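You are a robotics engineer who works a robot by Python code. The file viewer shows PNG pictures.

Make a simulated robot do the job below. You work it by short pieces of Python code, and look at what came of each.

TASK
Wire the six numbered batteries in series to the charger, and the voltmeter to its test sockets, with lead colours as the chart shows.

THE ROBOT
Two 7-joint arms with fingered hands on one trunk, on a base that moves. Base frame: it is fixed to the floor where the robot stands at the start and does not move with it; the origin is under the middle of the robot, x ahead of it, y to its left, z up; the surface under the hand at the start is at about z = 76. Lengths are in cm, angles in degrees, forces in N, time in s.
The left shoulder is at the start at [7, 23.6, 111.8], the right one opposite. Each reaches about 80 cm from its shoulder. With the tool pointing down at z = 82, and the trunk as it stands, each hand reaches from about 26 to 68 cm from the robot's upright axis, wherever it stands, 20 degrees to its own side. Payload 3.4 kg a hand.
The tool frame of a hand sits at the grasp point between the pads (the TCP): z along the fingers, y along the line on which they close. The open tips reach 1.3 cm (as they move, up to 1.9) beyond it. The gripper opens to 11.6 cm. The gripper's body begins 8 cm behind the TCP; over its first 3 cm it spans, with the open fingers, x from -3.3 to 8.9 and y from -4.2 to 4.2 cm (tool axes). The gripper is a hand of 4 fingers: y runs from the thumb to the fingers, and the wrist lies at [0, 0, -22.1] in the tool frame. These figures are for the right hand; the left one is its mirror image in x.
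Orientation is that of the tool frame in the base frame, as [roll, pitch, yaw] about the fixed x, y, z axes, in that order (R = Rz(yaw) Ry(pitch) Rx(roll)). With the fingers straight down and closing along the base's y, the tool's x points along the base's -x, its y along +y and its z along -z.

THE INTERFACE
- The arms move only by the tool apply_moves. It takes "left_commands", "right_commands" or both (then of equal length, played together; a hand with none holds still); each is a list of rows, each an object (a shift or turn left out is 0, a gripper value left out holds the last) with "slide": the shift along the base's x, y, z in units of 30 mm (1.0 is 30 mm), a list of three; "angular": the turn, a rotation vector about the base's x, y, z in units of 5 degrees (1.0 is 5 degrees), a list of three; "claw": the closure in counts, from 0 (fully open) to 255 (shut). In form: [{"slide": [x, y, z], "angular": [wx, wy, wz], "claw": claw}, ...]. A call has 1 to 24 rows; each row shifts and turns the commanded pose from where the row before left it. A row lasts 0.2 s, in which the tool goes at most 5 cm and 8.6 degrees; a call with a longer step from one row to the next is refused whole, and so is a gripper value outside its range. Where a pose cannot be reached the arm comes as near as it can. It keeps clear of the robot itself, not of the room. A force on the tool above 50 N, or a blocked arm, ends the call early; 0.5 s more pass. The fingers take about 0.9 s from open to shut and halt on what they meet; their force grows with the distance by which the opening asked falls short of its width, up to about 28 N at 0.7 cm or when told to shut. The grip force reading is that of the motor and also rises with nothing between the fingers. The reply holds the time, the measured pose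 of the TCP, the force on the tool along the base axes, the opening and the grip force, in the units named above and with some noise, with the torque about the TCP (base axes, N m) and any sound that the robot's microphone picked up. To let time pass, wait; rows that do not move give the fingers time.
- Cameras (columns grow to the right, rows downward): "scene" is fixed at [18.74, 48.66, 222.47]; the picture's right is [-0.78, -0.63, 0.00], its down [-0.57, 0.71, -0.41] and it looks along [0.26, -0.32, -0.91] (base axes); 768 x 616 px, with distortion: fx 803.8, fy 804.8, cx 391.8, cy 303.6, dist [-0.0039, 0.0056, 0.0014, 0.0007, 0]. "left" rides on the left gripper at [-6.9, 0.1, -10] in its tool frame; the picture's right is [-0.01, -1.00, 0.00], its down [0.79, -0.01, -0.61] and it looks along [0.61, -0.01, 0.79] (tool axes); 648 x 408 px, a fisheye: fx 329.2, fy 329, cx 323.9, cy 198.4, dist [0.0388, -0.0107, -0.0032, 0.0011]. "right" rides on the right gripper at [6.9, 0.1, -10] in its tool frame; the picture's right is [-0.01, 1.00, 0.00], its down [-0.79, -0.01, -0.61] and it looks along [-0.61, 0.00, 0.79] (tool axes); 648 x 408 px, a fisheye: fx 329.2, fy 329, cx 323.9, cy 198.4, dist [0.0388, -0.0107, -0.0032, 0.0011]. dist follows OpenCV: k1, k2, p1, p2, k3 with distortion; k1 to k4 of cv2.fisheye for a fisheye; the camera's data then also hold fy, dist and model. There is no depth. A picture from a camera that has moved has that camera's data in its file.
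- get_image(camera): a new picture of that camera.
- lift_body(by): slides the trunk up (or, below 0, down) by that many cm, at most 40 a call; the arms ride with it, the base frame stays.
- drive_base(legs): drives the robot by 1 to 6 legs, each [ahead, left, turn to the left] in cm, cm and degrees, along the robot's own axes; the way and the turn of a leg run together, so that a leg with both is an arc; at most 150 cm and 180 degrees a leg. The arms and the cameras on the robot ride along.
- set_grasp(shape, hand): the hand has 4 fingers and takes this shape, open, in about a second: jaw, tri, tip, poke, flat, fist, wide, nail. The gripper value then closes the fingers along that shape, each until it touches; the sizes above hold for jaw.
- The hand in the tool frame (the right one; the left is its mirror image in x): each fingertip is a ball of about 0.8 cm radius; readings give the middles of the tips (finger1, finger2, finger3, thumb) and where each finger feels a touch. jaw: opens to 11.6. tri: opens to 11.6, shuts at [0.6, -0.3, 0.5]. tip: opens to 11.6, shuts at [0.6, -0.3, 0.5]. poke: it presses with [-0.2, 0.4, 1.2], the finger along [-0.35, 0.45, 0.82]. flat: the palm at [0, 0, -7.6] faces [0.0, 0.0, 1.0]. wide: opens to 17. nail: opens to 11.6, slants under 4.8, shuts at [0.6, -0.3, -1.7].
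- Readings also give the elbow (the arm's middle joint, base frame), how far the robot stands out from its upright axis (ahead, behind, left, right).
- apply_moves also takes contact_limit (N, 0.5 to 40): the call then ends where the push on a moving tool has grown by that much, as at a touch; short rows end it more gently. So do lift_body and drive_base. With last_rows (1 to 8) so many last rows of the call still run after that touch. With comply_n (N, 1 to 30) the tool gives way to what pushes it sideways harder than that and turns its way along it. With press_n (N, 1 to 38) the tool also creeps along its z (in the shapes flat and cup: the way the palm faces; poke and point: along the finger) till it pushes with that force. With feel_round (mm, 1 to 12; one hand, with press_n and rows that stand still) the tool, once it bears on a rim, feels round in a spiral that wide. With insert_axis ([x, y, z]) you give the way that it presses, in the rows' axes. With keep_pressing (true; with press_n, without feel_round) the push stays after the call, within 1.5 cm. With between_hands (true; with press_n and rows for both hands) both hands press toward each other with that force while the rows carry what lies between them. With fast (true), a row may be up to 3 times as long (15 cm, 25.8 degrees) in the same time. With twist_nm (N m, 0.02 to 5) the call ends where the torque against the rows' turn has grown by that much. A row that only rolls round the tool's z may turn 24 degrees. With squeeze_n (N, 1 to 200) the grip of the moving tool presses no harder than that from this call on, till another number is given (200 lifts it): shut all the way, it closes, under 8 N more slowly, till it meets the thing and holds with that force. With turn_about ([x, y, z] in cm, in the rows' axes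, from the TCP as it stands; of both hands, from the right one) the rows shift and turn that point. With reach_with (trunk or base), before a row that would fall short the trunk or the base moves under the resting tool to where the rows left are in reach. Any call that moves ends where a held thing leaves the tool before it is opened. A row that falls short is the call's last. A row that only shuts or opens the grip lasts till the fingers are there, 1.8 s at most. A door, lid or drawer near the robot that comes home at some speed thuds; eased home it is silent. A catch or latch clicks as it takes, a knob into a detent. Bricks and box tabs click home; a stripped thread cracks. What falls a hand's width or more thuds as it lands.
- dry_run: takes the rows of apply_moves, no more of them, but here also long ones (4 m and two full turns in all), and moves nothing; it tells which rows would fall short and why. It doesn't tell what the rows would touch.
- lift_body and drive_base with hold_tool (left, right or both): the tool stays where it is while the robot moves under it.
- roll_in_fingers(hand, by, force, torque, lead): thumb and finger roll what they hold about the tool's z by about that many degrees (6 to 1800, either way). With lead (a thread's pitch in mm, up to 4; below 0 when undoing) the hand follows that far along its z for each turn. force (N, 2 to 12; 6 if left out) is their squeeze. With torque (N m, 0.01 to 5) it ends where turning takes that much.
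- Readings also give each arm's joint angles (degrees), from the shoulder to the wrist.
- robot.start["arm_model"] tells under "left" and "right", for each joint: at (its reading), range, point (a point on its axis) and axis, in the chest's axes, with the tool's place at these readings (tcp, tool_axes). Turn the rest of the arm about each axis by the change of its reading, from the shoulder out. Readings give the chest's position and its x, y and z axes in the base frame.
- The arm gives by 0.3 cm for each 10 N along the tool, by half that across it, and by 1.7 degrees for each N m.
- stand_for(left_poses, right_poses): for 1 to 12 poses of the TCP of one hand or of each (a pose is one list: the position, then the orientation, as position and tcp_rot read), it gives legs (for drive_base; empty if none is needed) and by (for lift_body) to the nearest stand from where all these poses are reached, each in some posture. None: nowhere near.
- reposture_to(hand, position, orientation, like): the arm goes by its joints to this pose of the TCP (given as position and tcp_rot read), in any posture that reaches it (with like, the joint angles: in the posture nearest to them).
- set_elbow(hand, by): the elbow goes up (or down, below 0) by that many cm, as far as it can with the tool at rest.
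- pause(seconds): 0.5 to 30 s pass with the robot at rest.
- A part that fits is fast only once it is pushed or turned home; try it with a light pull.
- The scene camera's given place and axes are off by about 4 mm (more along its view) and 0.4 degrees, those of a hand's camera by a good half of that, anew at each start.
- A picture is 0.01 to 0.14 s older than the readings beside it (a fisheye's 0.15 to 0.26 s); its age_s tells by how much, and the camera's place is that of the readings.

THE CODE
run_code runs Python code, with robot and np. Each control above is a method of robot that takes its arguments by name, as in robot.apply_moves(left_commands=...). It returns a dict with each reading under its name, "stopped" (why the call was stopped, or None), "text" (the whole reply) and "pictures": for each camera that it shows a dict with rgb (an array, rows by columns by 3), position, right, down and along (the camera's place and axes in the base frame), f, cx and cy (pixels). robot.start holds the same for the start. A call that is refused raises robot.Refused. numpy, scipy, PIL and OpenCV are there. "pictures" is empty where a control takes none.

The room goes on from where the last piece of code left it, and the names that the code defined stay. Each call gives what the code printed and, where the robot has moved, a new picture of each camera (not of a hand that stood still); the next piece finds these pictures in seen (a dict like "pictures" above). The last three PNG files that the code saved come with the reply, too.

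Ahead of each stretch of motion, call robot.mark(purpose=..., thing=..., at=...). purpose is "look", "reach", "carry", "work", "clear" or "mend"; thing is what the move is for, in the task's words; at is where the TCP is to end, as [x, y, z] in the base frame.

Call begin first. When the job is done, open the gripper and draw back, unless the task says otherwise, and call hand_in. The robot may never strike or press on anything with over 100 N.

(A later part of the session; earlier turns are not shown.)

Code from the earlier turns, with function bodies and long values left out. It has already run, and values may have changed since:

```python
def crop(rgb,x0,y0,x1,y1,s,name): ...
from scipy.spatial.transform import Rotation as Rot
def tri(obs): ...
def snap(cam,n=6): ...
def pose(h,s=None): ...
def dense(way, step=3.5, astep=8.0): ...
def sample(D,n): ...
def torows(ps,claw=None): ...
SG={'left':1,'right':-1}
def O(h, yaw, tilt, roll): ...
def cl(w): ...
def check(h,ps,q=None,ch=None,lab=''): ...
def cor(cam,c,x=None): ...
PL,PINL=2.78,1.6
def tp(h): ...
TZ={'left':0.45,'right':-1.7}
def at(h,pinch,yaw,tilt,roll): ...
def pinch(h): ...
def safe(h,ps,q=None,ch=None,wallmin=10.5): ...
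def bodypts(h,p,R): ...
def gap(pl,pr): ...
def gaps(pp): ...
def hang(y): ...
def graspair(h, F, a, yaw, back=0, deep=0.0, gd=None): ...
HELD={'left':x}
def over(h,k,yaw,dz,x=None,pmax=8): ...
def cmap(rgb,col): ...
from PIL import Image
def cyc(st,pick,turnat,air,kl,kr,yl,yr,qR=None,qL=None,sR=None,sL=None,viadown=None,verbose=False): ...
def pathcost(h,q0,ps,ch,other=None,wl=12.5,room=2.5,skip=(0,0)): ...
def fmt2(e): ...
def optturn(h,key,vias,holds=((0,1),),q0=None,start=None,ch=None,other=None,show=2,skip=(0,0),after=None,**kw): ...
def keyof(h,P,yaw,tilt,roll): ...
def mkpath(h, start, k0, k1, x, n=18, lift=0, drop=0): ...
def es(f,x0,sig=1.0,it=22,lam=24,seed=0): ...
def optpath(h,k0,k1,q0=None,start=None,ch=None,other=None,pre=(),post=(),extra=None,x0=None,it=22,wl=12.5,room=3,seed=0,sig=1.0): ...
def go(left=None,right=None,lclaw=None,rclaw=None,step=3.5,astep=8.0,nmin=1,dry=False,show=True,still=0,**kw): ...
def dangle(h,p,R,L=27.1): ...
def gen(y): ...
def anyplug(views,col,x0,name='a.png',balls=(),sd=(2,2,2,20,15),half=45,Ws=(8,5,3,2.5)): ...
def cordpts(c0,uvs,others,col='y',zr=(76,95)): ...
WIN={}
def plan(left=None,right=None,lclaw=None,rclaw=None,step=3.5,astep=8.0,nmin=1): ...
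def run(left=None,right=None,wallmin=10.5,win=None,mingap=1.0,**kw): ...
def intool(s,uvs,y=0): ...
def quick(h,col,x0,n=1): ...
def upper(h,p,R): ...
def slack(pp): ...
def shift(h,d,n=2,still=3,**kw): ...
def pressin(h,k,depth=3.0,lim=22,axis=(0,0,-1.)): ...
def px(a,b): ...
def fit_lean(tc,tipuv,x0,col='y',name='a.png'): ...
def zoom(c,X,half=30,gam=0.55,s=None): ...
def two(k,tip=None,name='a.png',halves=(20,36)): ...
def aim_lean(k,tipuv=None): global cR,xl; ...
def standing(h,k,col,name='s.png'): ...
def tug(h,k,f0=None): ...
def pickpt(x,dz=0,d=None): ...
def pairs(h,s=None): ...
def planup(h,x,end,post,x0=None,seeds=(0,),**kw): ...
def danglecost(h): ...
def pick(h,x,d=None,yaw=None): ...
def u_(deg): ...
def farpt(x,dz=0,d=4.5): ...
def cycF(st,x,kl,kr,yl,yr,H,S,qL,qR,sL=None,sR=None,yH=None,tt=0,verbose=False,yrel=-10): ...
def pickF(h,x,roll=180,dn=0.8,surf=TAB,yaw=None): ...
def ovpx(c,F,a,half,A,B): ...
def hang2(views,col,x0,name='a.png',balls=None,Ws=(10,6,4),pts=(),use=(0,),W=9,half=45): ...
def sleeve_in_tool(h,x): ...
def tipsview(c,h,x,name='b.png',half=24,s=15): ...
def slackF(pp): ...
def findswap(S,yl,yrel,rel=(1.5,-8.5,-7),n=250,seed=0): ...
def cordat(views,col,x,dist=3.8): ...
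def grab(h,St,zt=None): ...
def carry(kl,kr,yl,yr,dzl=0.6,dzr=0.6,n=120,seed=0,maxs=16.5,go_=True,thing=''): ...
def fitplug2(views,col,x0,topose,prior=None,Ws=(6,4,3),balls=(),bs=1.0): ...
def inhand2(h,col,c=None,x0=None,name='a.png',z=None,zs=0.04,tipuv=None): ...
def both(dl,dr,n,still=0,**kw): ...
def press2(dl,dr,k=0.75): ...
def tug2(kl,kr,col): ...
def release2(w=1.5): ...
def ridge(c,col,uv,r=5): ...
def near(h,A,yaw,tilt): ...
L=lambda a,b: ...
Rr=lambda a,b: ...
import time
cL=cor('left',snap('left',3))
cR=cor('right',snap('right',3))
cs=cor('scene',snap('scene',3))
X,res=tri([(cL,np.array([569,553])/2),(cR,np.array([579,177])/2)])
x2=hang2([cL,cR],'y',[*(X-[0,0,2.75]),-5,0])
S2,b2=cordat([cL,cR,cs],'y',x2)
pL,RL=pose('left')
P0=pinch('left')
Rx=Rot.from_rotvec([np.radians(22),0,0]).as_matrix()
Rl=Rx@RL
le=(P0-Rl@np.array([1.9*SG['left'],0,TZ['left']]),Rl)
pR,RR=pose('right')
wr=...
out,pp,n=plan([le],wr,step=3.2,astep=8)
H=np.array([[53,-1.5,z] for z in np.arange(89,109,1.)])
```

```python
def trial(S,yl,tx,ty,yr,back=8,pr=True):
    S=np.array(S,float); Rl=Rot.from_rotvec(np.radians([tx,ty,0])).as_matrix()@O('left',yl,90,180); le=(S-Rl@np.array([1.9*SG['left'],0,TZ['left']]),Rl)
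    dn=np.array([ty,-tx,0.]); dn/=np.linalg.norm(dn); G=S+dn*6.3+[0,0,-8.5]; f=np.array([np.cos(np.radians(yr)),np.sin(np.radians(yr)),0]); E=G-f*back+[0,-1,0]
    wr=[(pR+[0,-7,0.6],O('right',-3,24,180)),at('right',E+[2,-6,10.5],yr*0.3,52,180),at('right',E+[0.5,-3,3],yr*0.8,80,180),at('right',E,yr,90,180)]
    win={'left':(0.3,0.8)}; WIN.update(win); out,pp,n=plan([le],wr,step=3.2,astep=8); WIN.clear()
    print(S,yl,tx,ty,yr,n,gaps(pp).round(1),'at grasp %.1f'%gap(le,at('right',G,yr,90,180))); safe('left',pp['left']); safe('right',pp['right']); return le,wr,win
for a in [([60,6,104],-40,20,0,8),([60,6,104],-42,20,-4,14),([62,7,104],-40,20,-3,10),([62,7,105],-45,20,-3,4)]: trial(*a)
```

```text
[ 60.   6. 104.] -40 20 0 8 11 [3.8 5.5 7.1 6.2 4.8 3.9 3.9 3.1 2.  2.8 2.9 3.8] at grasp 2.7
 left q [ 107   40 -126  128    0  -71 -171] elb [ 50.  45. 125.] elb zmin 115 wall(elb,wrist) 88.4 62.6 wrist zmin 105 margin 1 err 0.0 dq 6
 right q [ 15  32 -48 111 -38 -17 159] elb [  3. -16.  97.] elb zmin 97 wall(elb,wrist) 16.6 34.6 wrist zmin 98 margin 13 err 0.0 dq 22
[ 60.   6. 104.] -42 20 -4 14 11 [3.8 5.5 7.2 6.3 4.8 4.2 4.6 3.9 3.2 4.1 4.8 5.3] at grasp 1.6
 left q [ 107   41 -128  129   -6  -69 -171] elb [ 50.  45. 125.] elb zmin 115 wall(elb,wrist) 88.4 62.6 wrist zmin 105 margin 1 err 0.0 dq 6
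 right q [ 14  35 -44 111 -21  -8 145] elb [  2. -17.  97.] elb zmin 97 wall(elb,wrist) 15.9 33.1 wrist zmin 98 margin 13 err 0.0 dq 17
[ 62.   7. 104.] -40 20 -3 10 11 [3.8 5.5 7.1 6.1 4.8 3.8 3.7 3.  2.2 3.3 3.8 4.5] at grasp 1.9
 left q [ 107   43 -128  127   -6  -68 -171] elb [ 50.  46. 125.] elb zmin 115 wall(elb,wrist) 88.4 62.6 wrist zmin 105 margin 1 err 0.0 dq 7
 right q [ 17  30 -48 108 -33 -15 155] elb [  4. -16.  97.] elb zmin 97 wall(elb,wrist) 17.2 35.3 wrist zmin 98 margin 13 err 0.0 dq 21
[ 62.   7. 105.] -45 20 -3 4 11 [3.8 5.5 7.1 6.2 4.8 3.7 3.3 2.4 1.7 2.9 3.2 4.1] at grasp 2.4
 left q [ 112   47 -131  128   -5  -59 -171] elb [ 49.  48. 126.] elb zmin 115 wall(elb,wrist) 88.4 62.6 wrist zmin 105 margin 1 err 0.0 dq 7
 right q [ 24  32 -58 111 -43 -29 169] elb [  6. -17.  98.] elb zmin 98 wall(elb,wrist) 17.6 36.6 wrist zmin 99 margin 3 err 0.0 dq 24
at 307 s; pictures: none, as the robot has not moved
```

```python
print([ (j['range']) for j in robot.start['arm_model']['left']['joints']] if 'joints' in robot.start['arm_model']['left'] else robot.start['arm_model']['left'].keys())
for a in [([59,7,104],-55,19,5,10),([59,7,104],-60,19,4,10),([59,7,103],-50,17,6,12),([57,7,103],-55,16,3,12)]: trial(*a)
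for yl in (-35,-45,-55):
    print(yl,robot.dry_run(left_commands=torows([pose('left'),over('left','2-',yl,0.6)]))['text'][:200]); check('left',sample(dense([pose('left'),over('left','2-',yl,0.6)],2,5),12))
```

```text
dict_keys(['at', 'range', 'point', 'axis', 'slides', 'tcp', 'tool_axes'])
[ 59.   7. 104.] -55 19 5 10 11 [3.8 5.5 7.1 6.1 4.6 3.9 4.1 3.6 3.6 4.4 4.2 4.7] at grasp 2.3
 left q [ 113   54 -129  131    0  -43 -172] elb [ 48.  51. 125.] elb zmin 115 wall(elb,wrist) 88.4 62.6 wrist zmin 105 margin 0 err 0.0 dq 9
 right q [ 17  31 -49 109 -34 -15 156] elb [  4. -16.  97.] elb zmin 97 wall(elb,wrist) 17.1 35.4 wrist zmin 98 margin 13 err 0.0 dq 21
[ 59.   7. 104.] -60 19 4 10 11 [3.8 5.5 7.1 6.1 4.7 4.  4.3 3.8 4.1 5.1 4.9 5.3] at grasp 2.4
 left q [ 115   57 -131  129   -4  -35 -171] elb [ 48.  53. 125.] elb zmin 115 wall(elb,wrist) 88.4 62.6 wrist zmin 105 margin 1 err 0.0 dq 9
 right q [ 16  31 -48 110 -35 -15 157] elb [  4. -16.  97.] elb zmin 97 wall(elb,wrist) 16.9 35.3 wrist zmin 98 margin 13 err 0.0 dq 21
[ 59.   7. 103.] -50 17 6 12 11 [3.8 5.5 7.1 5.9 4.4 3.7 4.1 3.5 3.5 3.9 3.7 4.3] at grasp 2.3
 left q [ 106   52 -125  131   -3  -52 -170] elb [ 49.  50. 123.] elb zmin 115 wall(elb,wrist) 88.4 62.6 wrist zmin 105 margin 2 err 0.0 dq 7
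 right q [ 16  29 -47 106 -30 -10 150] elb [  4. -15.  96.] elb zmin 96 wall(elb,wrist) 17.3 35.2 wrist zmin 97 margin 13 err 0.0 dq 19
[ 57.   7. 103.] -55 16 3 12 11 [3.8 5.5 7.1 6.  4.5 4.  4.7 4.5 4.2 4.9 4.7 5. ] at grasp 2.5
 left q [ 103   56 -123  134  -10  -48 -172] elb [ 48.  52. 122.] elb zmin 115 wall(elb,wrist) 88.4 62.6 wrist zmin 105 margin 0 err 0.0 dq 7
 right q [ 11  33 -45 112 -35 -11 155] elb [  1. -16.  97.] elb zmin 97 wall(elb,wrist) 16.0 34.7 wrist zmin 97 margin 13 err 0.0 dq 20
-35 every row is in reach
left fingertips at the last pose, as now bent (base frame): [[71.7, 6.0, 94.7], [71.9, 6.1, 90.9], [71.0, 4.7, 90.8], [70.9, 4.6, 94.6]]
 left q [  73   33 -119   86  -40  -64 -139] elb [ 49.  42. 111.] elb zmin 111 wall(elb,wrist) 85.9 62.6 wrist zmin 92 margin 11 err 0.0 dq 5
-45 every row is in reach
left fingertips at the last pose, as now bent (base frame): [[71.8, 5.9, 94.7], [72.1, 6.0, 90.9], [70.9, 4.8, 90.8], [70.8, 4.7, 94.6]]
 left q [  75   37 -121   85  -52  -55 -129] elb [ 50.  43. 112.] elb zmin 112 wall(elb,wrist) 87.8 62.6 wrist zmin 92 margin 11 err 0.0 dq 5
-55 every row is in reach
left fingertips at the last pose, as now bent (base frame): [[72.0, 5.8, 94.7], [72.2, 5.8, 90.9], [70.8, 4.9, 90.8], [70.7, 4.8, 94.6]]
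 left q [  76   39 -123   81  -68  -48 -114] elb [ 50.  44. 113.] elb zmin 113 wall(elb,wrist) 88.8 62.6 wrist zmin 92 margin 12 err 0.0 dq 7
at 307 s; pictures: scene
```

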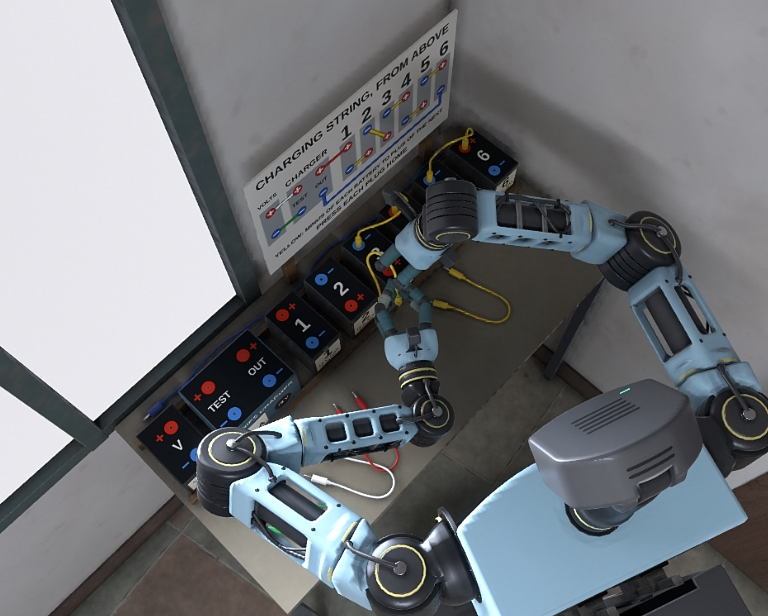

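```python
for a in [([64,8,102.5],-42,16,-2,8),([64,8,102.5],-50,15,0,8),([65,8,102],-45,15,-4,8),([65,8,102],-35,13,-6,8)]: trial(*a)
```

```text
[ 64.    8.  102.5] -42 16 -2 8 11 [3.8 5.5 7.1 5.6 4.  3.1 3.4 3.  2.1 3.4 3.5 4.4] at grasp 2.3
 left q [  97   51 -122  124  -15  -59 -171] elb [ 49.  50. 121.] elb zmin 115 wall(elb,wrist) 88.4 62.6 wrist zmin 105 margin 1 err 0.0 dq 5
 right q [ 18  24 -50 102 -42 -16 161] elb [  6. -14.  96.] elb zmin 96 wall(elb,wrist) 18.7 36.9 wrist zmin 96 margin 11 err 0.0 dq 24
[ 64.    8.  102.5] -50 15 0 8 11 [3.8 5.5 7.1 5.6 3.9 2.9 3.2 3.1 3.  4.1 3.9 4.5] at grasp 2.8
 left q [  97   57 -120  123  -16  -44 -170] elb [ 48.  52. 121.] elb zmin 115 wall(elb,wrist) 88.4 62.6 wrist zmin 105 margin 2 err 0.0 dq 7
 right q [ 19  23 -50 100 -41 -15 160] elb [  7. -13.  96.] elb zmin 96 wall(elb,wrist) 19.1 36.9 wrist zmin 96 margin 12 err 0.0 dq 23
[ 65.   8. 102.] -45 15 -4 8 11 [3.8 5.5 7.1 5.5 3.9 3.  3.2 3.  2.3 3.9 4.2 5. ] at grasp 1.8
 left q [  94   54 -120  121  -21  -53 -169] elb [ 49.  51. 120.] elb zmin 115 wall(elb,wrist) 88.4 62.6 wrist zmin 105 margin 3 err 0.0 dq 6
 right q [ 18  23 -50 101 -44 -15 162] elb [  6. -13.  96.] elb zmin 96 wall(elb,wrist) 18.9 37.1 wrist zmin 96 margin 10 err 0.0 dq 24
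[ 65.   8. 102.] -35 13 -6 8 11 [3.8 5.5 7.1 5.5 3.9 2.7 2.4 1.7 1.4 3.6 4.3 5.2] at grasp 1.2
 left q [  89   47 -118  120  -23  -70 -169] elb [ 50.  48. 118.] elb zmin 115 wall(elb,wrist) 88.4 62.6 wrist zmin 105 margin 3 err 0.0 dq 3
 right q [ 17  25 -51 103 -46 -17 165] elb [  5. -14.  96.] elb zmin 96 wall(elb,wrist) 18.5 37.3 wrist zmin 96 margin 7 err 0.0 dq 25
at 307 s; pictures: none, as the robot has not moved
```

```python
for a in [([56,7,97],-45,16,-1,8),([56,7,96],-50,16,0,12),([56,8,96],-42,15,-3,12)]: le,wr,win=trial(*a)
```

```text
[56.  7. 97.] -45 16 -1 8 12 [3.8 5.4 7.1 5.4 3.6 2.5 2.9 3.6 3.  3.  3.7 3.6 4.3] at grasp 2.7
 left q [  85   45 -122  129  -23  -71 -170] elb [ 50.  47. 117.] elb zmin 115 wall(elb,wrist) 88.4 62.6 wrist zmin 103 margin 2 err 0.0 dq 2
 right q [ -8  19 -31 107 -67   1 169] elb [-3. -7. 93.] elb zmin 93 wall(elb,wrist) 15.9 35.3 wrist zmin 91 margin 3 err 0.0 dq 26
[56.  7. 96.] -50 16 0 12 12 [3.8 5.5 7.1 5.2 3.6 3.  3.6 4.7 4.1 4.1 4.7 4.6 5.1] at grasp 2.9
 left q [  87   49 -124  128  -26  -62 -167] elb [ 50.  48. 117.] elb zmin 115 wall(elb,wrist) 88.4 62.6 wrist zmin 103 margin 5 err 0.0 dq 3
 right q [ -5  20 -31 103 -55   7 160] elb [-2. -8. 94.] elb zmin 94 wall(elb,wrist) 16.0 34.4 wrist zmin 90 margin 12 err 0.0 dq 21
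[56.  8. 96.] -42 15 -3 12 12 [3.8 5.5 7.1 5.1 3.3 2.3 2.8 3.4 3.1 3.4 4.2 4.4 5.1] at grasp 1.8
 left q [  82   44 -124  128  -28  -77 -168] elb [ 50.  46. 115.] elb zmin 115 wall(elb,wrist) 88.4 62.6 wrist zmin 101 margin 4 err 0.0 dq 1
 right q [-10  17 -28 106 -69   9 169] elb [-4. -6. 93.] elb zmin 93 wall(elb,wrist) 15.8 35.4 wrist zmin 90 margin 3 err 0.0 dq 29
at 307 s; pictures: none, as the robot has not moved
```

```python
for a in [([58,8,100],-55,13,9,12),([58,8,100],-60,14,7,12),([60,9,101],-58,15,8,12),([58,8,98],-58,15,7,14)]: le,wr,win=trial(*a)
```

```text
[ 58.   8. 100.] -55 13 9 12 11 [3.8 5.5 7.1 5.2 3.2 2.3 2.6 2.3 3.3 3.8 3.6 4.2] at grasp 2.6
 left q [  95   60 -120  130  -15  -43 -166] elb [ 48.  53. 120.] elb zmin 115 wall(elb,wrist) 88.4 62.6 wrist zmin 105 margin 6 err 0.0 dq 7
 right q [ 12  23 -45 100 -42  -6 156] elb [  4. -12.  95.] elb zmin 95 wall(elb,wrist) 18.3 37.0 wrist zmin 94 margin 13 err 0.0 dq 21
[ 58.   8. 100.] -60 14 7 12 11 [3.8 5.5 7.1 5.2 3.5 2.8 3.  2.9 4.  4.8 4.5 4.9] at grasp 2.4
 left q [  97   62 -122  129  -19  -35 -164] elb [ 47.  54. 120.] elb zmin 115 wall(elb,wrist) 88.4 62.6 wrist zmin 105 margin 8 err 0.0 dq 9
 right q [ 11  24 -44 102 -41  -6 156] elb [  3. -12.  95.] elb zmin 95 wall(elb,wrist) 17.8 36.4 wrist zmin 94 margin 13 err 0.0 dq 21
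[ 60.   9. 101.] -58 15 8 12 11 [3.8 5.5 7.1 5.3 3.3 2.1 2.6 2.2 3.4 4.5 4.2 4.7] at grasp 2.4
 left q [  99   64 -122  128  -12  -33 -169] elb [ 47.  55. 121.] elb zmin 115 wall(elb,wrist) 88.4 62.6 wrist zmin 105 margin 3 err 0.0 dq 9
 right q [ 16  22 -47  99 -39  -9 155] elb [  6. -13.  95.] elb zmin 95 wall(elb,wrist) 19.0 37.7 wrist zmin 95 margin 13 err 0.0 dq 21
[58.  8. 98.] -58 15 7 14 12 [3.8 5.4 7.1 5.6 3.9 3.  3.2 3.2 3.5 4.7 4.9 4.7 5.1] at grasp 2.4
 left q [  94   59 -123  128  -21  -39 -164] elb [ 48.  53. 119.] elb zmin 115 wall(elb,wrist) 88.4 62.6 wrist zmin 105 margin 8 err 0.0 dq 7
 right q [  9  22 -41  98 -36   1 149] elb [  3. -11.  94.] elb zmin 94 wall(elb,wrist) 17.8 35.7 wrist zmin 92 margin 13 err 0.0 dq 17
at 307 s; pictures: none, as the robot has not moved
```

```python
le,wr,win=trial([55.5,8,99.5],-60,14,6.5,12)
robot.mark(purpose='reach',thing='second plug of the yellow lead',at=wr[-1][0].round(1).tolist())
r=run([le],wr,win=win,rclaw=lambda t:cl(6.2-3.2*np.clip((t-0.2)/0.5,0,1)),step=2.8,astep=7,still=3)
time.sleep(2.5); print(pairs('left'))
```

```text
[55.5  8.  99.5] -60 14 6.5 12 11 [3.8 5.5 7.1 5.3 3.6 3.3 3.2 3.4 4.4 4.9 4.6 4.9] at grasp 2.4
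 left q [  95   61 -123  133  -21  -40 -165] elb [ 47.  54. 120.] elb zmin 115 wall(elb,wrist) 88.4 62.6 wrist zmin 105 margin 7 err 0.0 dq 8
 right q [  5  27 -42 106 -49  -5 162] elb [  1. -12.  95.] elb zmin 95 wall(elb,wrist) 16.7 36.2 wrist zmin 93 margin 10 err 0.0 dq 24
 left q [  95   61 -123  133  -21  -40 -165] elb [ 47.  54. 120.] elb zmin 115 wall(elb,wrist) 88.4 62.6 wrist zmin 105 margin 7 err 0.0 dq 6
 right q [  5  26 -42 106 -48  -5 161] elb [  1. -12.  95.] elb zmin 95 wall(elb,wrist) 16.8 36.2 wrist zmin 93 margin 11 err 0.0 dq 20
 rows 13 hand gap 3.2
t 309.9 stopped: None
  left p [55.41, 7.91, 101.45] rot [175.7, 74.5, 115.5] F [0.3, 0.5, -0.1] T [-0.01, 0.02, 0.02] w 0.0 gf 14.6
     q [94.7, 61.6, -122.6, 132.7, -20.9, -39.8, -165.0] elb [47.53, 54.12, 119.45] tips [[-1.96, 1.03, 0.52], [1.86, 1.02, 0.49], [1.88, -0.7, 0.48], [-1.89, -0.61, 0.6]]
  right p [52.11, -0.03, 92.97] rot [-6.7, -89.9, -161.4] F [1.2, -0.2, -0.5] T [-0.01, 0.01, -0.03] w 3.03 gf 0.0
     q [3.9, 24.5, -39.9, 105.4, -37.8, -3.4, 148.9] elb [0.54, -11.31, 94.45] tips [[1.93, 2.36, -1.77], [-1.89, 2.26, -1.67], [-1.9, -2.29, -1.69], [1.86, -2.25, -1.71]]
    left_mean force: [-0.04, -0.03, -0.33]
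    left_touch: [-, [1.95, 0.43, 0.56], [2.04, -0.13, 0.54], -]
    right_mean force: [0.37, -0.71, 0.76]
    left joints allow a turn about the tool's z of: [20.0, -360.0]
    right joints allow a turn about the tool's z of: [160.0, -360.0]
    stands out: [53.3, 26.3, 53.5, 40.4]
    chest position: [6.47, 23.14, 119.93]
(1.72, 1.64)
at 310 s; pictures: scene, right, left
```

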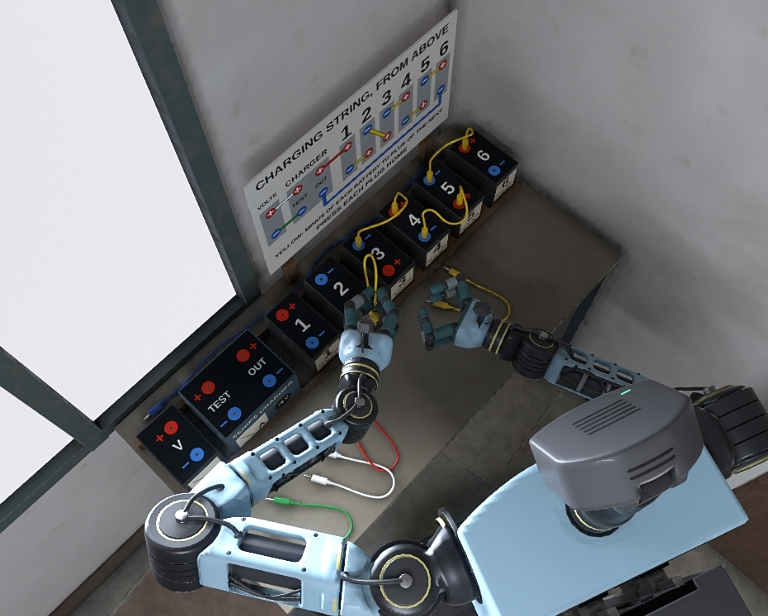

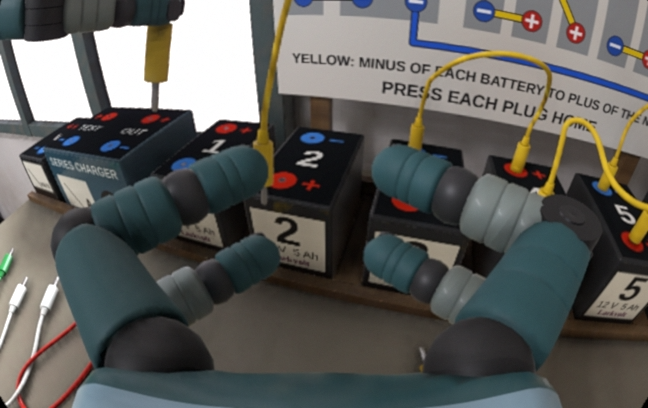

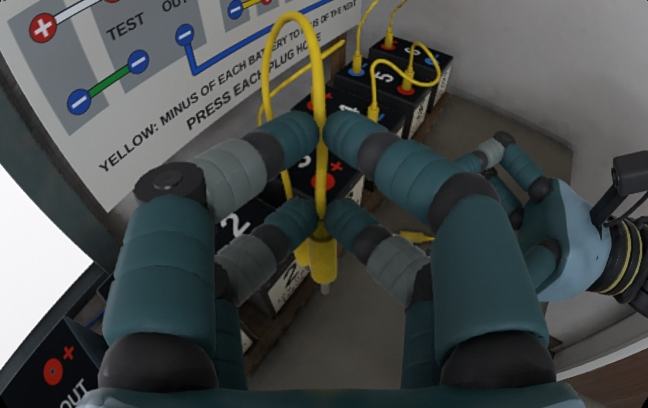

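```python
cL=cor('left',snap('left',3)); cR=cor('right',snap('right',3)); cs=cor('scene',snap('scene',3))
crop(cL['rgb'],250,150,370,300,6,'a.png'); crop(cR['rgb'],210,60,330,220,6,'b.png'); crop(cs['rgb'],340,235,420,340,8,'c.png')
```

```text
at 310 s; pictures: a.png, b.png, c.png
```

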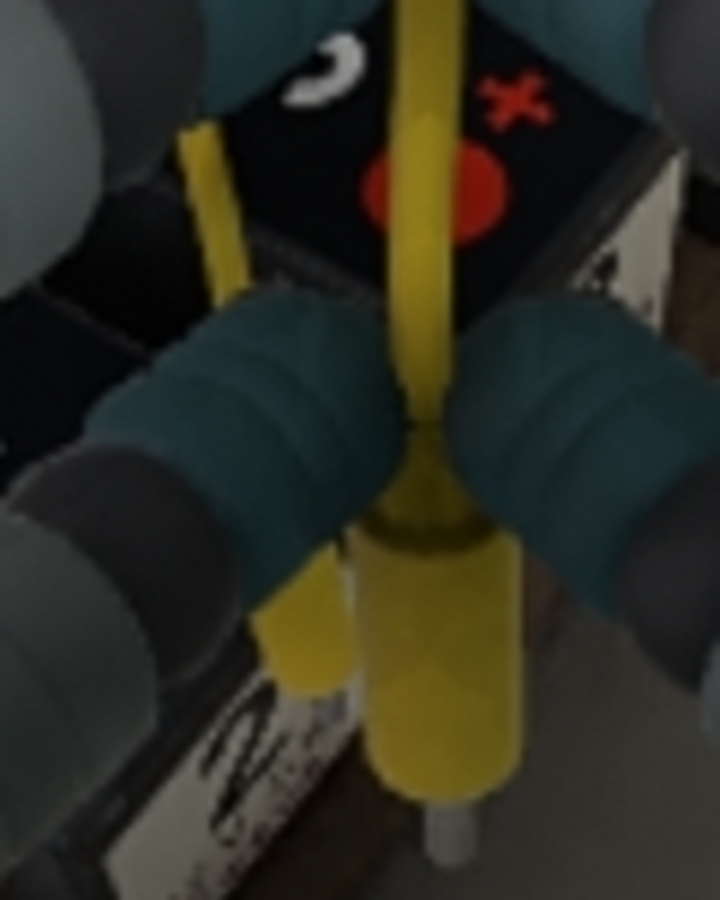

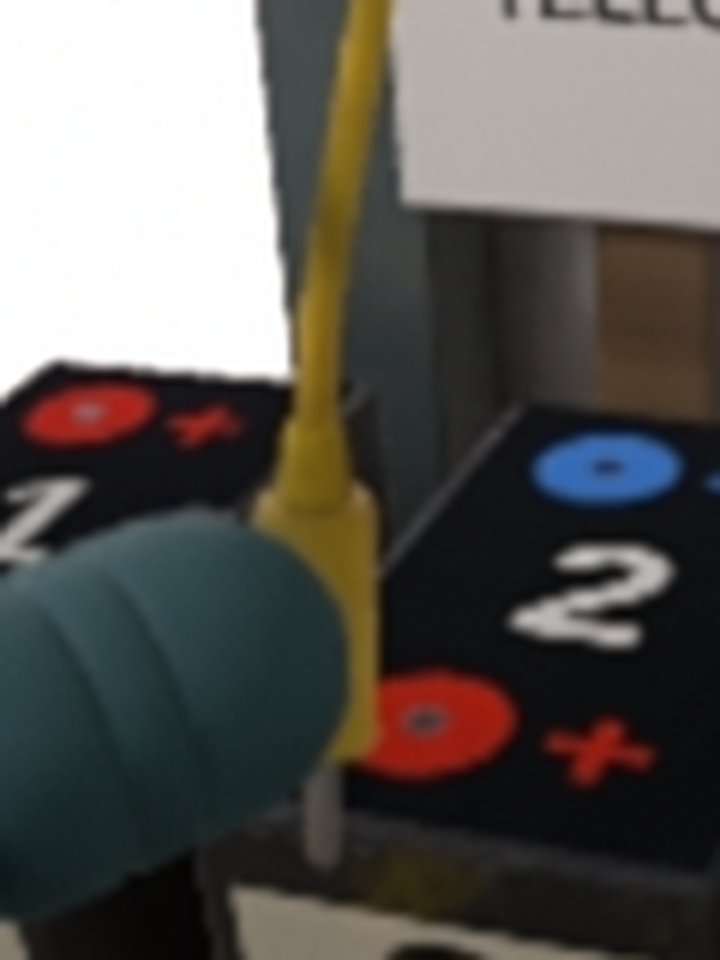

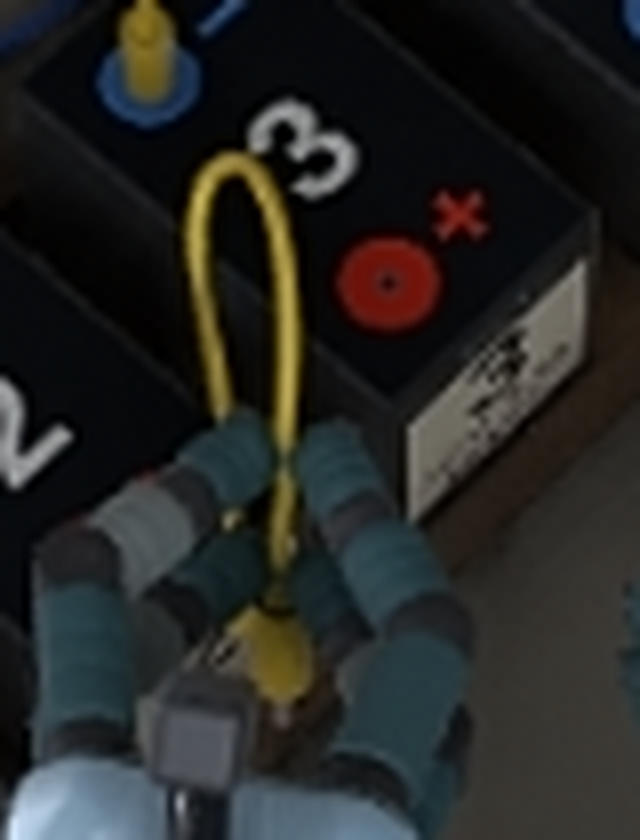

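```python
C=lambda x0,y0,s:(lambda a,b:np.array([x0+(a+.5)/s-.5,y0+(b+.5)/s-.5]))
X,res=tri([(cL,C(250,150,6)(312,660)),(cR,C(210,60,6)(320,742))]); print(X,res)
x2=hang2([cR,cL],'y',[*X,-7,3]); S2,b2=cordat([cR,cL],'y',x2); print(S2,b2)
for yr in (5,12,20):
    e=graspair('right',S2+b2*3.55,b2,yr); out,pp,n=plan(None,[graspair('right',S2+b2*3.55,b2,yr,back=3),e],step=2,astep=5)
    F,a=tp('left')(HELD['left']); p_,R_=pose('left'); Hp=np.array([p_+R_@(F+a*t) for t in np.arange(-3,1.7,0.5)])
    print(yr,gaps(pp).round(1),'held plug',[round(float((np.linalg.norm(bodypts('right',*x)[0][:,None]-Hp[None],axis=2).min(1)-bodypts('right',*x)[1]).min()-0.6),1) for x in pp['right']]); safe('right',pp['right'])
```

```text
[59.02  5.46 87.55] [0.07553438728418667, 0.07553438728418517]
hanging face [59.13  5.44 87.29] lean [-3.5  4.2] sleeve [59.34  5.18 90.82] n [13, 25] rms 0.71 ['rear 0.6 q 0.17 pin [-0.5 -1.8] q 1.7']
cord [([59.38, 5.13, 91.77], [72.6, -0.0]), ([59.41, 5.09, 92.72], [62.5, -0.0]), ([59.43, 5.06, 93.67], [6.1, -0.0]), ([59.76, 4.96, 94.6], [5.5, 1.0])]
[59.34  5.18 90.82] [-0.11  0.06 -0.99]
5 [4.9 3.7 3.1 2.9 2.7 2.3 1.4] held plug [7.1, 5.1, 3.1, 1.3, 0.1, -0.3, 0.6]
 right q [ 19   7 -49  89 -35 -20 148] elb [10. -7. 95.] elb zmin 94 wall(elb,wrist) 29.4 38.2 wrist zmin 93 margin 23 err 0.0 dq 5
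12 [4.9 3.8 3.2 3.  2.5 2.6 1.9] held plug [7.1, 5.3, 3.5, 1.8, 0.4, -0.8, -0.2]
 right q [ 25  13 -54  88 -29 -14 151] elb [ 11. -10.  96.] elb zmin 95 wall(elb,wrist) 28.6 38.2 wrist zmin 93 margin 21 err 0.0 dq 5
20 [4.9 4.  3.3 3.1 2.4 2.1 2.3] held plug [7.1, 5.5, 4.0, 2.4, 0.9, -0.7, -1.1]
 right q [ 31  18 -60  85 -24  -5 156] elb [ 12. -13.  98.] elb zmin 95 wall(elb,wrist) 26.2 38.2 wrist zmin 93 margin 16 err 0.0 dq 6
at 310 s; pictures: a.png
```

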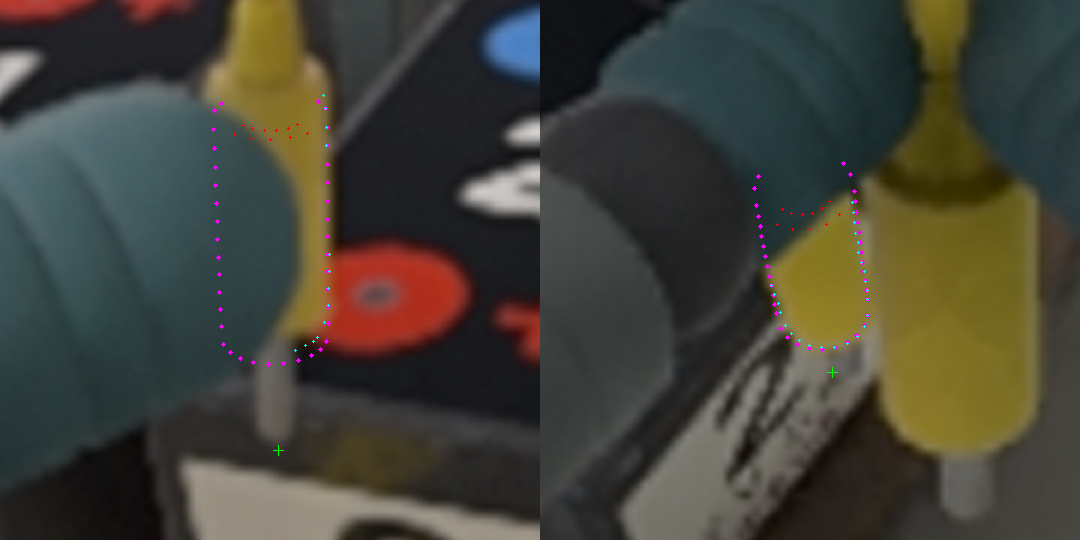

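```python
x2=hang2([cR,cL],'y',[59.02,5.46,87.7,-7,3],pts=[(0,-2.75,C(210,60,6)(315,497)),(0,PINL-0.2,C(210,60,6)(322,848))],Ws=(4,3),W=3); S2,_=cordat([cR],'y',x2)
b2=hang(x2)[1]; print(S2,b2,Hp[[0,-1]])
for yr in (-20,-12,-5,2,10):
    e=graspair('right',S2+b2*3.55,b2,yr); 
    print(yr,'gap %.1f'%gap(pose('left'),e),'held plug',[round(float((np.linalg.norm(bodypts('right',*x)[0][:,None]-Hp[None],axis=2).min(1)-bodypts('right',*x)[1]).min()-0.6),1) for x in [graspair('right',S2+b2*3.55,b2,yr,back=k) for k in (5,4,3,2,1,0)]])
```

```text
hanging face [59.08  5.43 87.59] lean [-7.1  3.2] sleeve [59.52  5.23 91.11] n [13, 22] rms 1.43 ['rear 3.0 q 0.17 pin [0. 0.] q 1.6']
cord [([59.62, 5.2, 92.05], [76.5]), ([59.71, 5.18, 93.0], [41.3]), ([59.79, 5.16, 93.95], [2.0]), ([59.97, 5.0, 94.87], [1.6])]
[59.52  5.23 91.11] [-0.12  0.06 -0.99] [[55.42  8.08 98.92]
 [54.63  9.16 94.62]]
-20 gap -0.5 held plug [-0.2, 0.7, -0.0, -0.9, -1.8, -2.5]
-12 gap -0.2 held plug [-0.0, 0.7, 0.7, -0.2, -0.9, -1.6]
-5 gap 0.2 held plug [0.5, 0.9, 0.7, 0.6, -0.2, -0.8]
2 gap 0.7 held plug [1.0, 0.6, 0.2, 0.1, 0.5, -0.0]
10 gap 1.4 held plug [1.5, 0.7, -0.1, -0.6, -0.4, 0.3]
at 310 s; pictures: a.png
```

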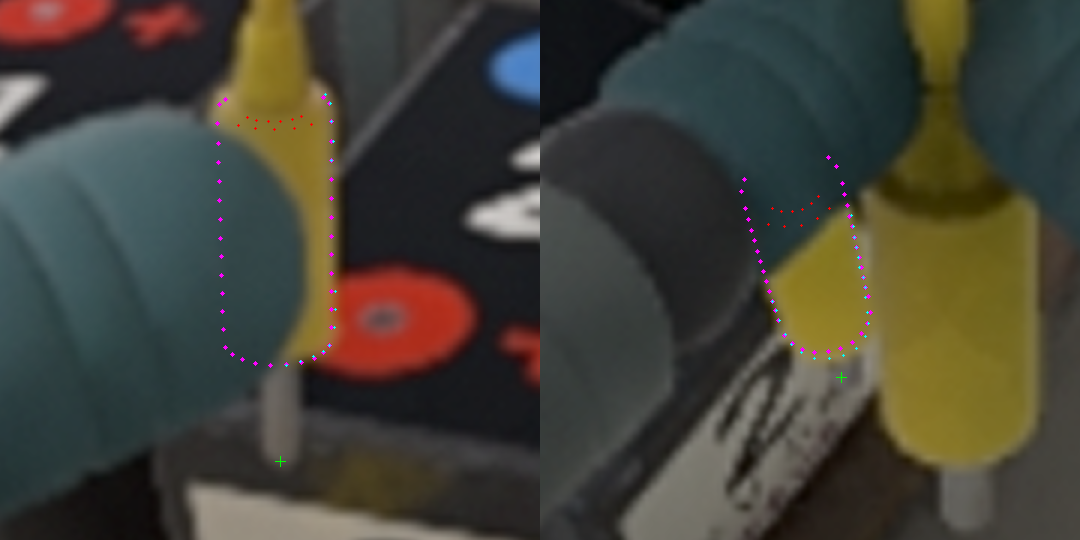

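```python
def lean(S,yl,pit,roll=0):
    Rl=O('left',yl,90-pit,180)@Rot.from_euler('z',roll,degrees=True).as_matrix(); return (np.array(S,float)-Rl@np.array([1.9*SG['left'],0,TZ['left']]),Rl)
for S,yl,pit,ro in [([54,8,101],-60,35,0),([54,8,101],-50,35,0),([54,8,101],-70,35,0),([54,8,101],-60,35,-8),([54,8,101],-40,35,0)]:
    le=lean(S,yl,pit,ro); out,pp,n=plan([le],None,step=2,astep=5); print(S,yl,pit,ro,le[1][:,0].round(2),gaps(pp).min().round(1)); safe('left',pp['left'])
```

```text
[54, 8, 101] -60 35 0 [-0.29  0.5  -0.82] 4.9
 left q [ 132   44 -143  133   23  -33 -170] elb [ 47.  49. 132.] elb zmin 121 wall(elb,wrist) 92.8 67.1 wrist zmin 107 margin 1 err 0.0 dq 13
[54, 8, 101] -50 35 0 [-0.37  0.44 -0.82] 4.9
 left q [ 123   44 -132  135   28  -49 -171] elb [ 48.  48. 130.] elb zmin 121 wall(elb,wrist) 92.1 65.2 wrist zmin 107 margin 1 err 0.0 dq 11
[54, 8, 101] -70 35 0 [-0.2   0.54 -0.82] 4.9
 left q [ 131   42 -145  129   16  -21 -170] elb [ 47.  48. 132.] elb zmin 121 wall(elb,wrist) 92.2 67.1 wrist zmin 107 margin 1 err 1.7 dq 12
[54, 8, 101] -60 35 -8 [-0.4   0.42 -0.81] 4.9
 left q [ 126   49 -137  133   27  -35 -171] elb [ 47.  50. 130.] elb zmin 121 wall(elb,wrist) 94.3 67.3 wrist zmin 107 margin 1 err 0.0 dq 11
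[54, 8, 101] -40 35 0 [-0.44  0.37 -0.82] 4.9
 left q [ 110   43 -119  134   31  -66 -171] elb [ 49.  46. 126.] elb zmin 121 wall(elb,wrist) 90.7 62.9 wrist zmin 107 margin 1 err 0.0 dq 10
at 310 s; pictures: none, as the robot has not moved
```

```python
def fingerpts(h,p,R,w=3.0):
    ky=6.2 if TZ[h]<0 else 5.0; P_=[]
    for x in (-1.9,1.9):
        for y in (-1,1):
            A=np.array([x,y*(w/2+0.8),TZ[h]]); B=np.array([x,y*ky,-4.4]); Cc=np.array([x,y*3.2,-9])
            P_+=[(A+(B-A)*t,0.85+0.4*t) for t in np.linspace(0,1,6)]+[(B+(Cc-B)*t,1.25) for t in np.linspace(0.2,1,5)]
    return np.array([p+R@a for a,b in P_]),np.array([b for a,b in P_])
def clr(h,x,H,r=0.6,w=3.0):
    A,ra=fingerpts(h,*x,w); return round(float((np.linalg.norm(A[:,None]-H[None],axis=2).min(1)-ra).min()-r),1)
for yr in (35,45,55,62):
  for ro in (0,-8):
    bb=Rot.from_rotvec(np.radians(ro)*np.array([np.cos(np.radians(yr)),np.sin(np.radians(yr)),0])).apply(b2)
    w_=[graspair('right',S2+bb*3.55,bb,yr,back=k) for k in (4,0)]; out,pp,n=plan(None,w_,step=2,astep=7)
    print(yr,ro,bb.round(2),n,'gap',gaps(pp).min().round(1),'held',[clr('right',x,Hp) for x in pp['right']]); safe('right',pp['right'])
```

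```text
35 0 [-0.12  0.06 -0.99] 6 gap 1.5 held [6.9, 5.6, 4.3, 3.1, 1.9, 0.3, -1.2]
 right q [ 43  21 -68  76 -22  14 165] elb [ 15. -16. 101.] elb zmin 96 wall(elb,wrist) 22.9 34.8 wrist zmin 93 margin 7 err 0.0 dq 10
35 -8 [-0.04 -0.06 -1.  ] 6 gap 2.5 held [6.9, 5.5, 4.2, 2.9, 1.6, 0.1, -1.3]
 right q [ 41  21 -67  77 -27  13 160] elb [ 14. -16. 101.] elb zmin 96 wall(elb,wrist) 23.2 35.2 wrist zmin 93 margin 12 err 0.0 dq 10
45 0 [-0.12  0.06 -0.99] 7 gap 1.4 held [6.9, 6.1, 5.2, 4.5, 3.8, 3.1, 1.5, -0.2]
 right q [ 46  18 -69  66 -24  30 168] elb [ 16. -16. 102.] elb zmin 96 wall(elb,wrist) 22.5 31.6 wrist zmin 93 margin 4 err 0.0 dq 10
45 -8 [-0.03 -0.04 -1.  ] 7 gap 2.3 held [6.9, 6.0, 5.2, 4.3, 3.6, 2.9, 1.3, -0.4]
 right q [ 44  18 -66  68 -29  29 162] elb [ 16. -15. 102.] elb zmin 96 wall(elb,wrist) 23.0 32.0 wrist zmin 93 margin 9 err 0.0 dq 9
55 0 [-0.12  0.06 -0.99] 9 gap 1.6 held [6.9, 6.4, 5.9, 5.4, 5.0, 4.6, 4.3, 3.9, 2.3, 0.8]
 right q [ 50  13 -68  52 -25  47 168] elb [ 19. -14. 103.] elb zmin 96 wall(elb,wrist) 22.5 29.4 wrist zmin 93 margin 3 err 0.0 dq 10
55 -8 [-0.01 -0.02 -1.  ] 9 gap 2.4 held [6.9, 6.4, 5.9, 5.4, 4.9, 4.5, 4.2, 3.7, 2.2, 0.7]
 right q [ 48  13 -65  54 -30  47 162] elb [ 19. -14. 103.] elb zmin 96 wall(elb,wrist) 23.0 29.6 wrist zmin 93 margin 9 err 0.0 dq 10
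62 0 [-0.12  0.06 -0.99] 10 gap 1.9 held [6.9, 6.5, 6.2, 5.8, 5.4, 5.2, 4.9, 4.8, 4.6, 3.0, 1.4]
 right q [ 54   6 -68  36 -26  62 167] elb [ 22. -12. 105.] elb zmin 96 wall(elb,wrist) 22.5 28.1 wrist zmin 93 margin 4 err 0.0 dq 14
62 -8 [-0.   -0.01 -1.  ] 10 gap 2.7 held [6.9, 6.5, 6.2, 5.8, 5.4, 5.1, 4.9, 4.7, 4.4, 2.8, 1.3]
 right q [ 52   6 -64  39 -30  61 160] elb [ 21. -12. 104.] elb zmin 96 wall(elb,wrist) 23.1 28.2 wrist zmin 93 margin 10 err 0.0 dq 13
at 310 s; pictures: none, as the robot has not moved
```

```python
def rolled(b,yr,ro): return Rot.from_rotvec(np.radians(ro)*np.array([np.cos(np.radians(yr)),np.sin(np.radians(yr)),0])).apply(b)
bb=rolled(b2,56,-7); e0=graspair('right',S2+bb*3.55,bb,56,back=3.5)
robot.mark(purpose='reach',thing='second plug of the yellow lead',at=graspair('right',S2+bb*3.55,bb,56)[0].round(1).tolist())
r=run(None,[e0],step=2.5,astep=7,still=2)
cL=cor('left',snap('left',4)); cR=cor('right',snap('right',4))
x2=hang2([cR,cL],'y',x2); St=sleeve_in_tool('right',x2); S2,b3=cordat([cR,cL],'y',x2); print(S2,b3)
```

```text
right q [ 47  18 -65  57 -29  50 163] elb [ 17. -16. 103.] elb zmin 96 wall(elb,wrist) 23.1 29.5 wrist zmin 93 margin 9 err 0.0 dq 12
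 rows 7 hand gap 4.1
t 312.3 stopped: None
  right p [58.45, 3.71, 93.06] rot [-146.8, -88.6, 22.5] F [-0.4, 0.2, 0.4] T [0.0, -0.01, 0.0] w 3.03 gf 0.1
     q [48.0, 19.2, -66.6, 58.2, -25.7, 49.1, 162.0] elb [16.62, -16.0, 102.85] tips [[1.93, 2.36, -1.77], [-1.84, 2.42, -1.72], [-1.9, -2.29, -1.69], [1.86, -2.25, -1.71]]
    left_mean force: [-0.1, 0.21, -0.31]
    left_touch: [-, [1.92, 0.42, 0.58], [2.06, -0.16, 0.47], -]
    right_mean force: [-0.02, 0.15, -0.93]
    right joints allow a turn about the tool's z of: [30.0, -350.0]
    stands out: [62.1, 26.3, 53.5, 37.6]
    chest position: [6.56, 23.08, 120.0]
hanging face [59.13  5.44 87.18] lean [-7.2  2.4] sleeve [59.57  5.29 90.7 ] n [38, 25] rms 0.46 ['rear 0.0 q 0.10 pin [0.  1.2] q 1.6']
right sleeve in tool [-2.32  0.07  1.99] upper pair: cord line at [1.45 0.5  2.05]
cord [([59.75, 5.4, 91.64], [1.0, -0.1]), ([59.92, 5.33, 92.57], [1.1, -0.0]), ([60.14, 5.21, 93.49], [1.1, -0.0]), ([60.02, 4.64, 94.43], [1.1, 1.1])]
[59.57  5.29 90.7 ] [-0.12  0.17 -0.98]
at 312 s; pictures: scene, right, a.png
```

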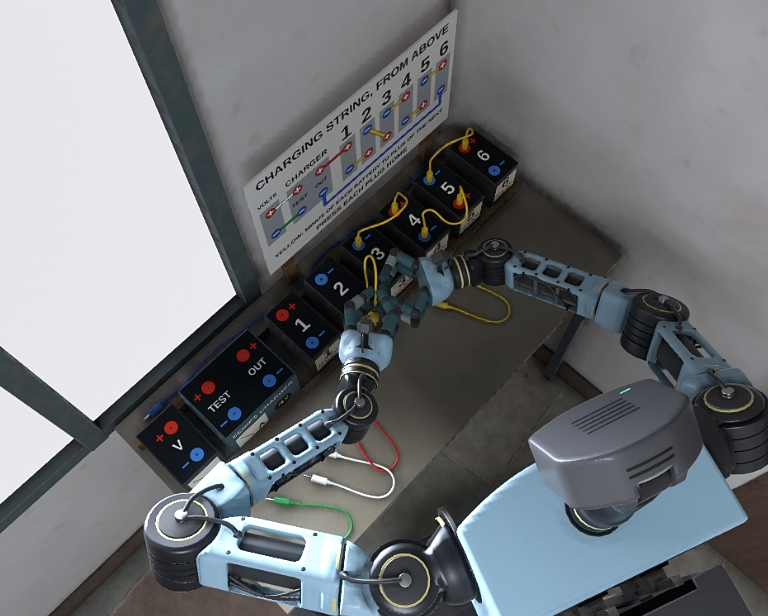

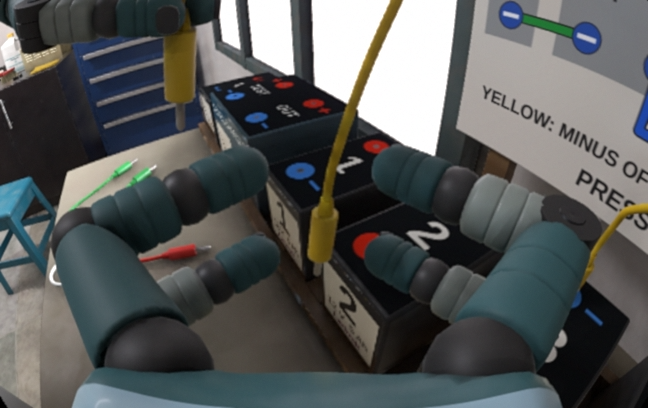

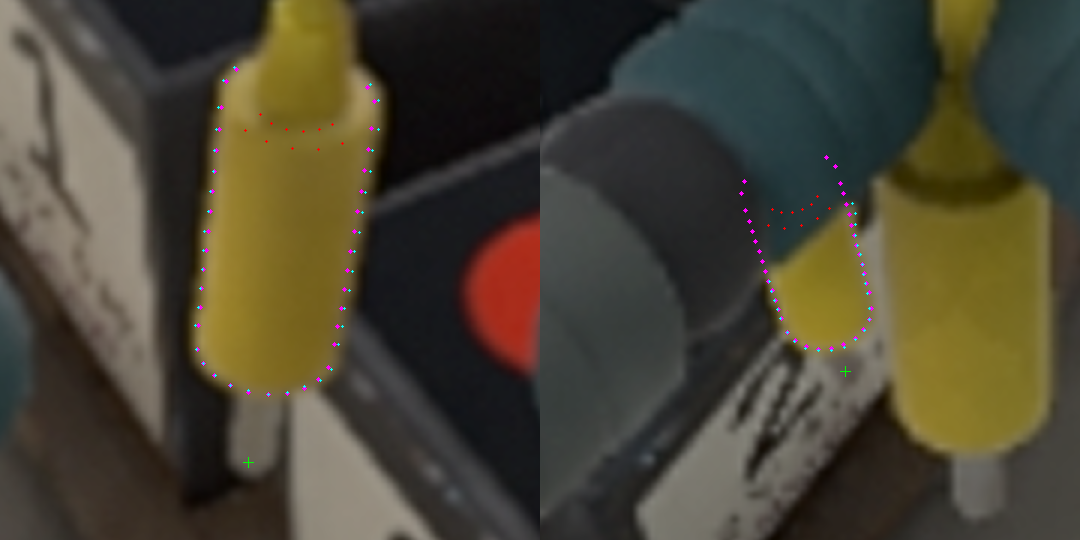

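```python
cs=cor('scene',snap('scene',4))
def centre(c,col,row,x0,W=8):
    M=cmap(c['rgb'],col)[row,int(x0)-W:int(x0)+W+1]; M=np.clip(M-0.5*M.max(),0,None); return int(x0)-W+(M*np.arange(len(M))).sum()/M.sum()
pr_=[]; x0=327
for row in range(195,60,-3): x0=centre(cR,'y',row,x0); pr_.append([x0,row])
pr_=np.array(pr_)
for c,uv in [(cL,[centre(cL,'y',r_,285+(r_-175)*0.2,6),r_]) for r_ in (175,185,195)]+[(cs,C(340,235,8)(a,b)) for a,b in ((218,390),(208,330),(232,518))]:
    res=[(tri([(c,np.array(uv)),(cR,u)])) for u in np.array([np.interp(np.arange(0,44,0.2),np.arange(len(pr_)),pr_[:,k]) for k in (0,1)]).T]; i=np.argmin([r_[1][0] for r_ in res]); X=res[i][0]; print(X.round(2),round(res[i][1][0],2),'tool',(pose('right')[1].T@(X-pose('right')[0])).round(2))
```

```text
[60.25  4.43 95.54] 0.0 tool [2.52 1.05 1.56]
[60.08  4.55 94.82] 0.0 tool [1.81 0.85 1.58]
[59.92  4.69 94.07] 0.0 tool [1.05 0.64 1.62]
[60.35  4.36 95.99] 0.0 tool [2.97 1.17 1.54]
[60.8   3.97 97.15] 0.29 tool [4.14 1.74 1.46]
[59.51  5.09 91.65] 0.0 tool [-1.37  0.12  1.77]
at 312 s; pictures: none, as the robot has not moved
```

```python
p_,R_=pose('right'); Sw=p_+R_@np.array([-2.32,0.2,1.9]); bt=np.array([-3.8,-0.25,0.3]); bb=R_@bt/np.linalg.norm(bt)
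e1=graspair('right',Sw+bb*3.55,bb,56); out,pp,n=plan(None,[e1],step=1.5,astep=5); print([clr('right',x,Hp) for x in pp['right']],gaps(pp).round(1))
assert clr('right',e1,Hp)>0.4
r=run(None,[e1],step=1.5,astep=5,still=2)
cL=cor('left',snap('left',4)); cR=cor('right',snap('right',4))
x2=hang2([cR,cL],'y',x2); St=sleeve_in_tool('right',x2); tipsview(cR,'right',x2,half=70,s=6)
```

```text
[3.8, 2.9, 2.1, 1.3] [4.2 3.5 3.  2.7]
 right q [ 48   9 -65  45 -23  54 159] elb [ 20. -12. 103.] elb zmin 103 wall(elb,wrist) 26.6 29.6 wrist zmin 92 margin 11 err 0.0 dq 5
 rows 3 hand gap 2.7
t 313.3 stopped: None
  right p [60.7, 6.55, 92.6] rot [-53.9, -84.2, -69.8] F [-0.8, 0.2, 1.1] T [0.02, 0.01, 0.01] w 3.03 gf 0.0
     q [48.5, 8.6, -64.7, 43.8, -22.6, 54.7, 159.2] elb [19.9, -12.07, 102.66] tips [[1.93, 2.36, -1.77], [-1.84, 2.42, -1.72], [-1.9, -2.29, -1.69], [1.86, -2.25, -1.71]]
    left_mean force: [-0.32, 0.03, 0.1]
    left_touch: [-, [1.87, 0.33, 0.53], [2.01, -0.19, 0.5], -]
    right_mean force: [0.19, 0.18, -0.05]
    right joints allow a turn about the tool's z of: [20.0, -340.0]
    stands out: [63.1, 26.3, 53.6, 32.6]
    chest position: [6.73, 23.09, 120.13]
hanging face [59.18  5.48 87.3 ] lean [-6.8  3.2] sleeve [59.61  5.28 90.82] n [38, 3] rms 0.32 ['rear 1.0 q 0.08 pin [0.5 0.5] q 1.7']
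right sleeve in tool [-1.69 -0.06 -1.77] upper pair: cord line at [ 2.1   0.12 -1.47]
at 313 s; pictures: scene, right, a.png, b.png
```

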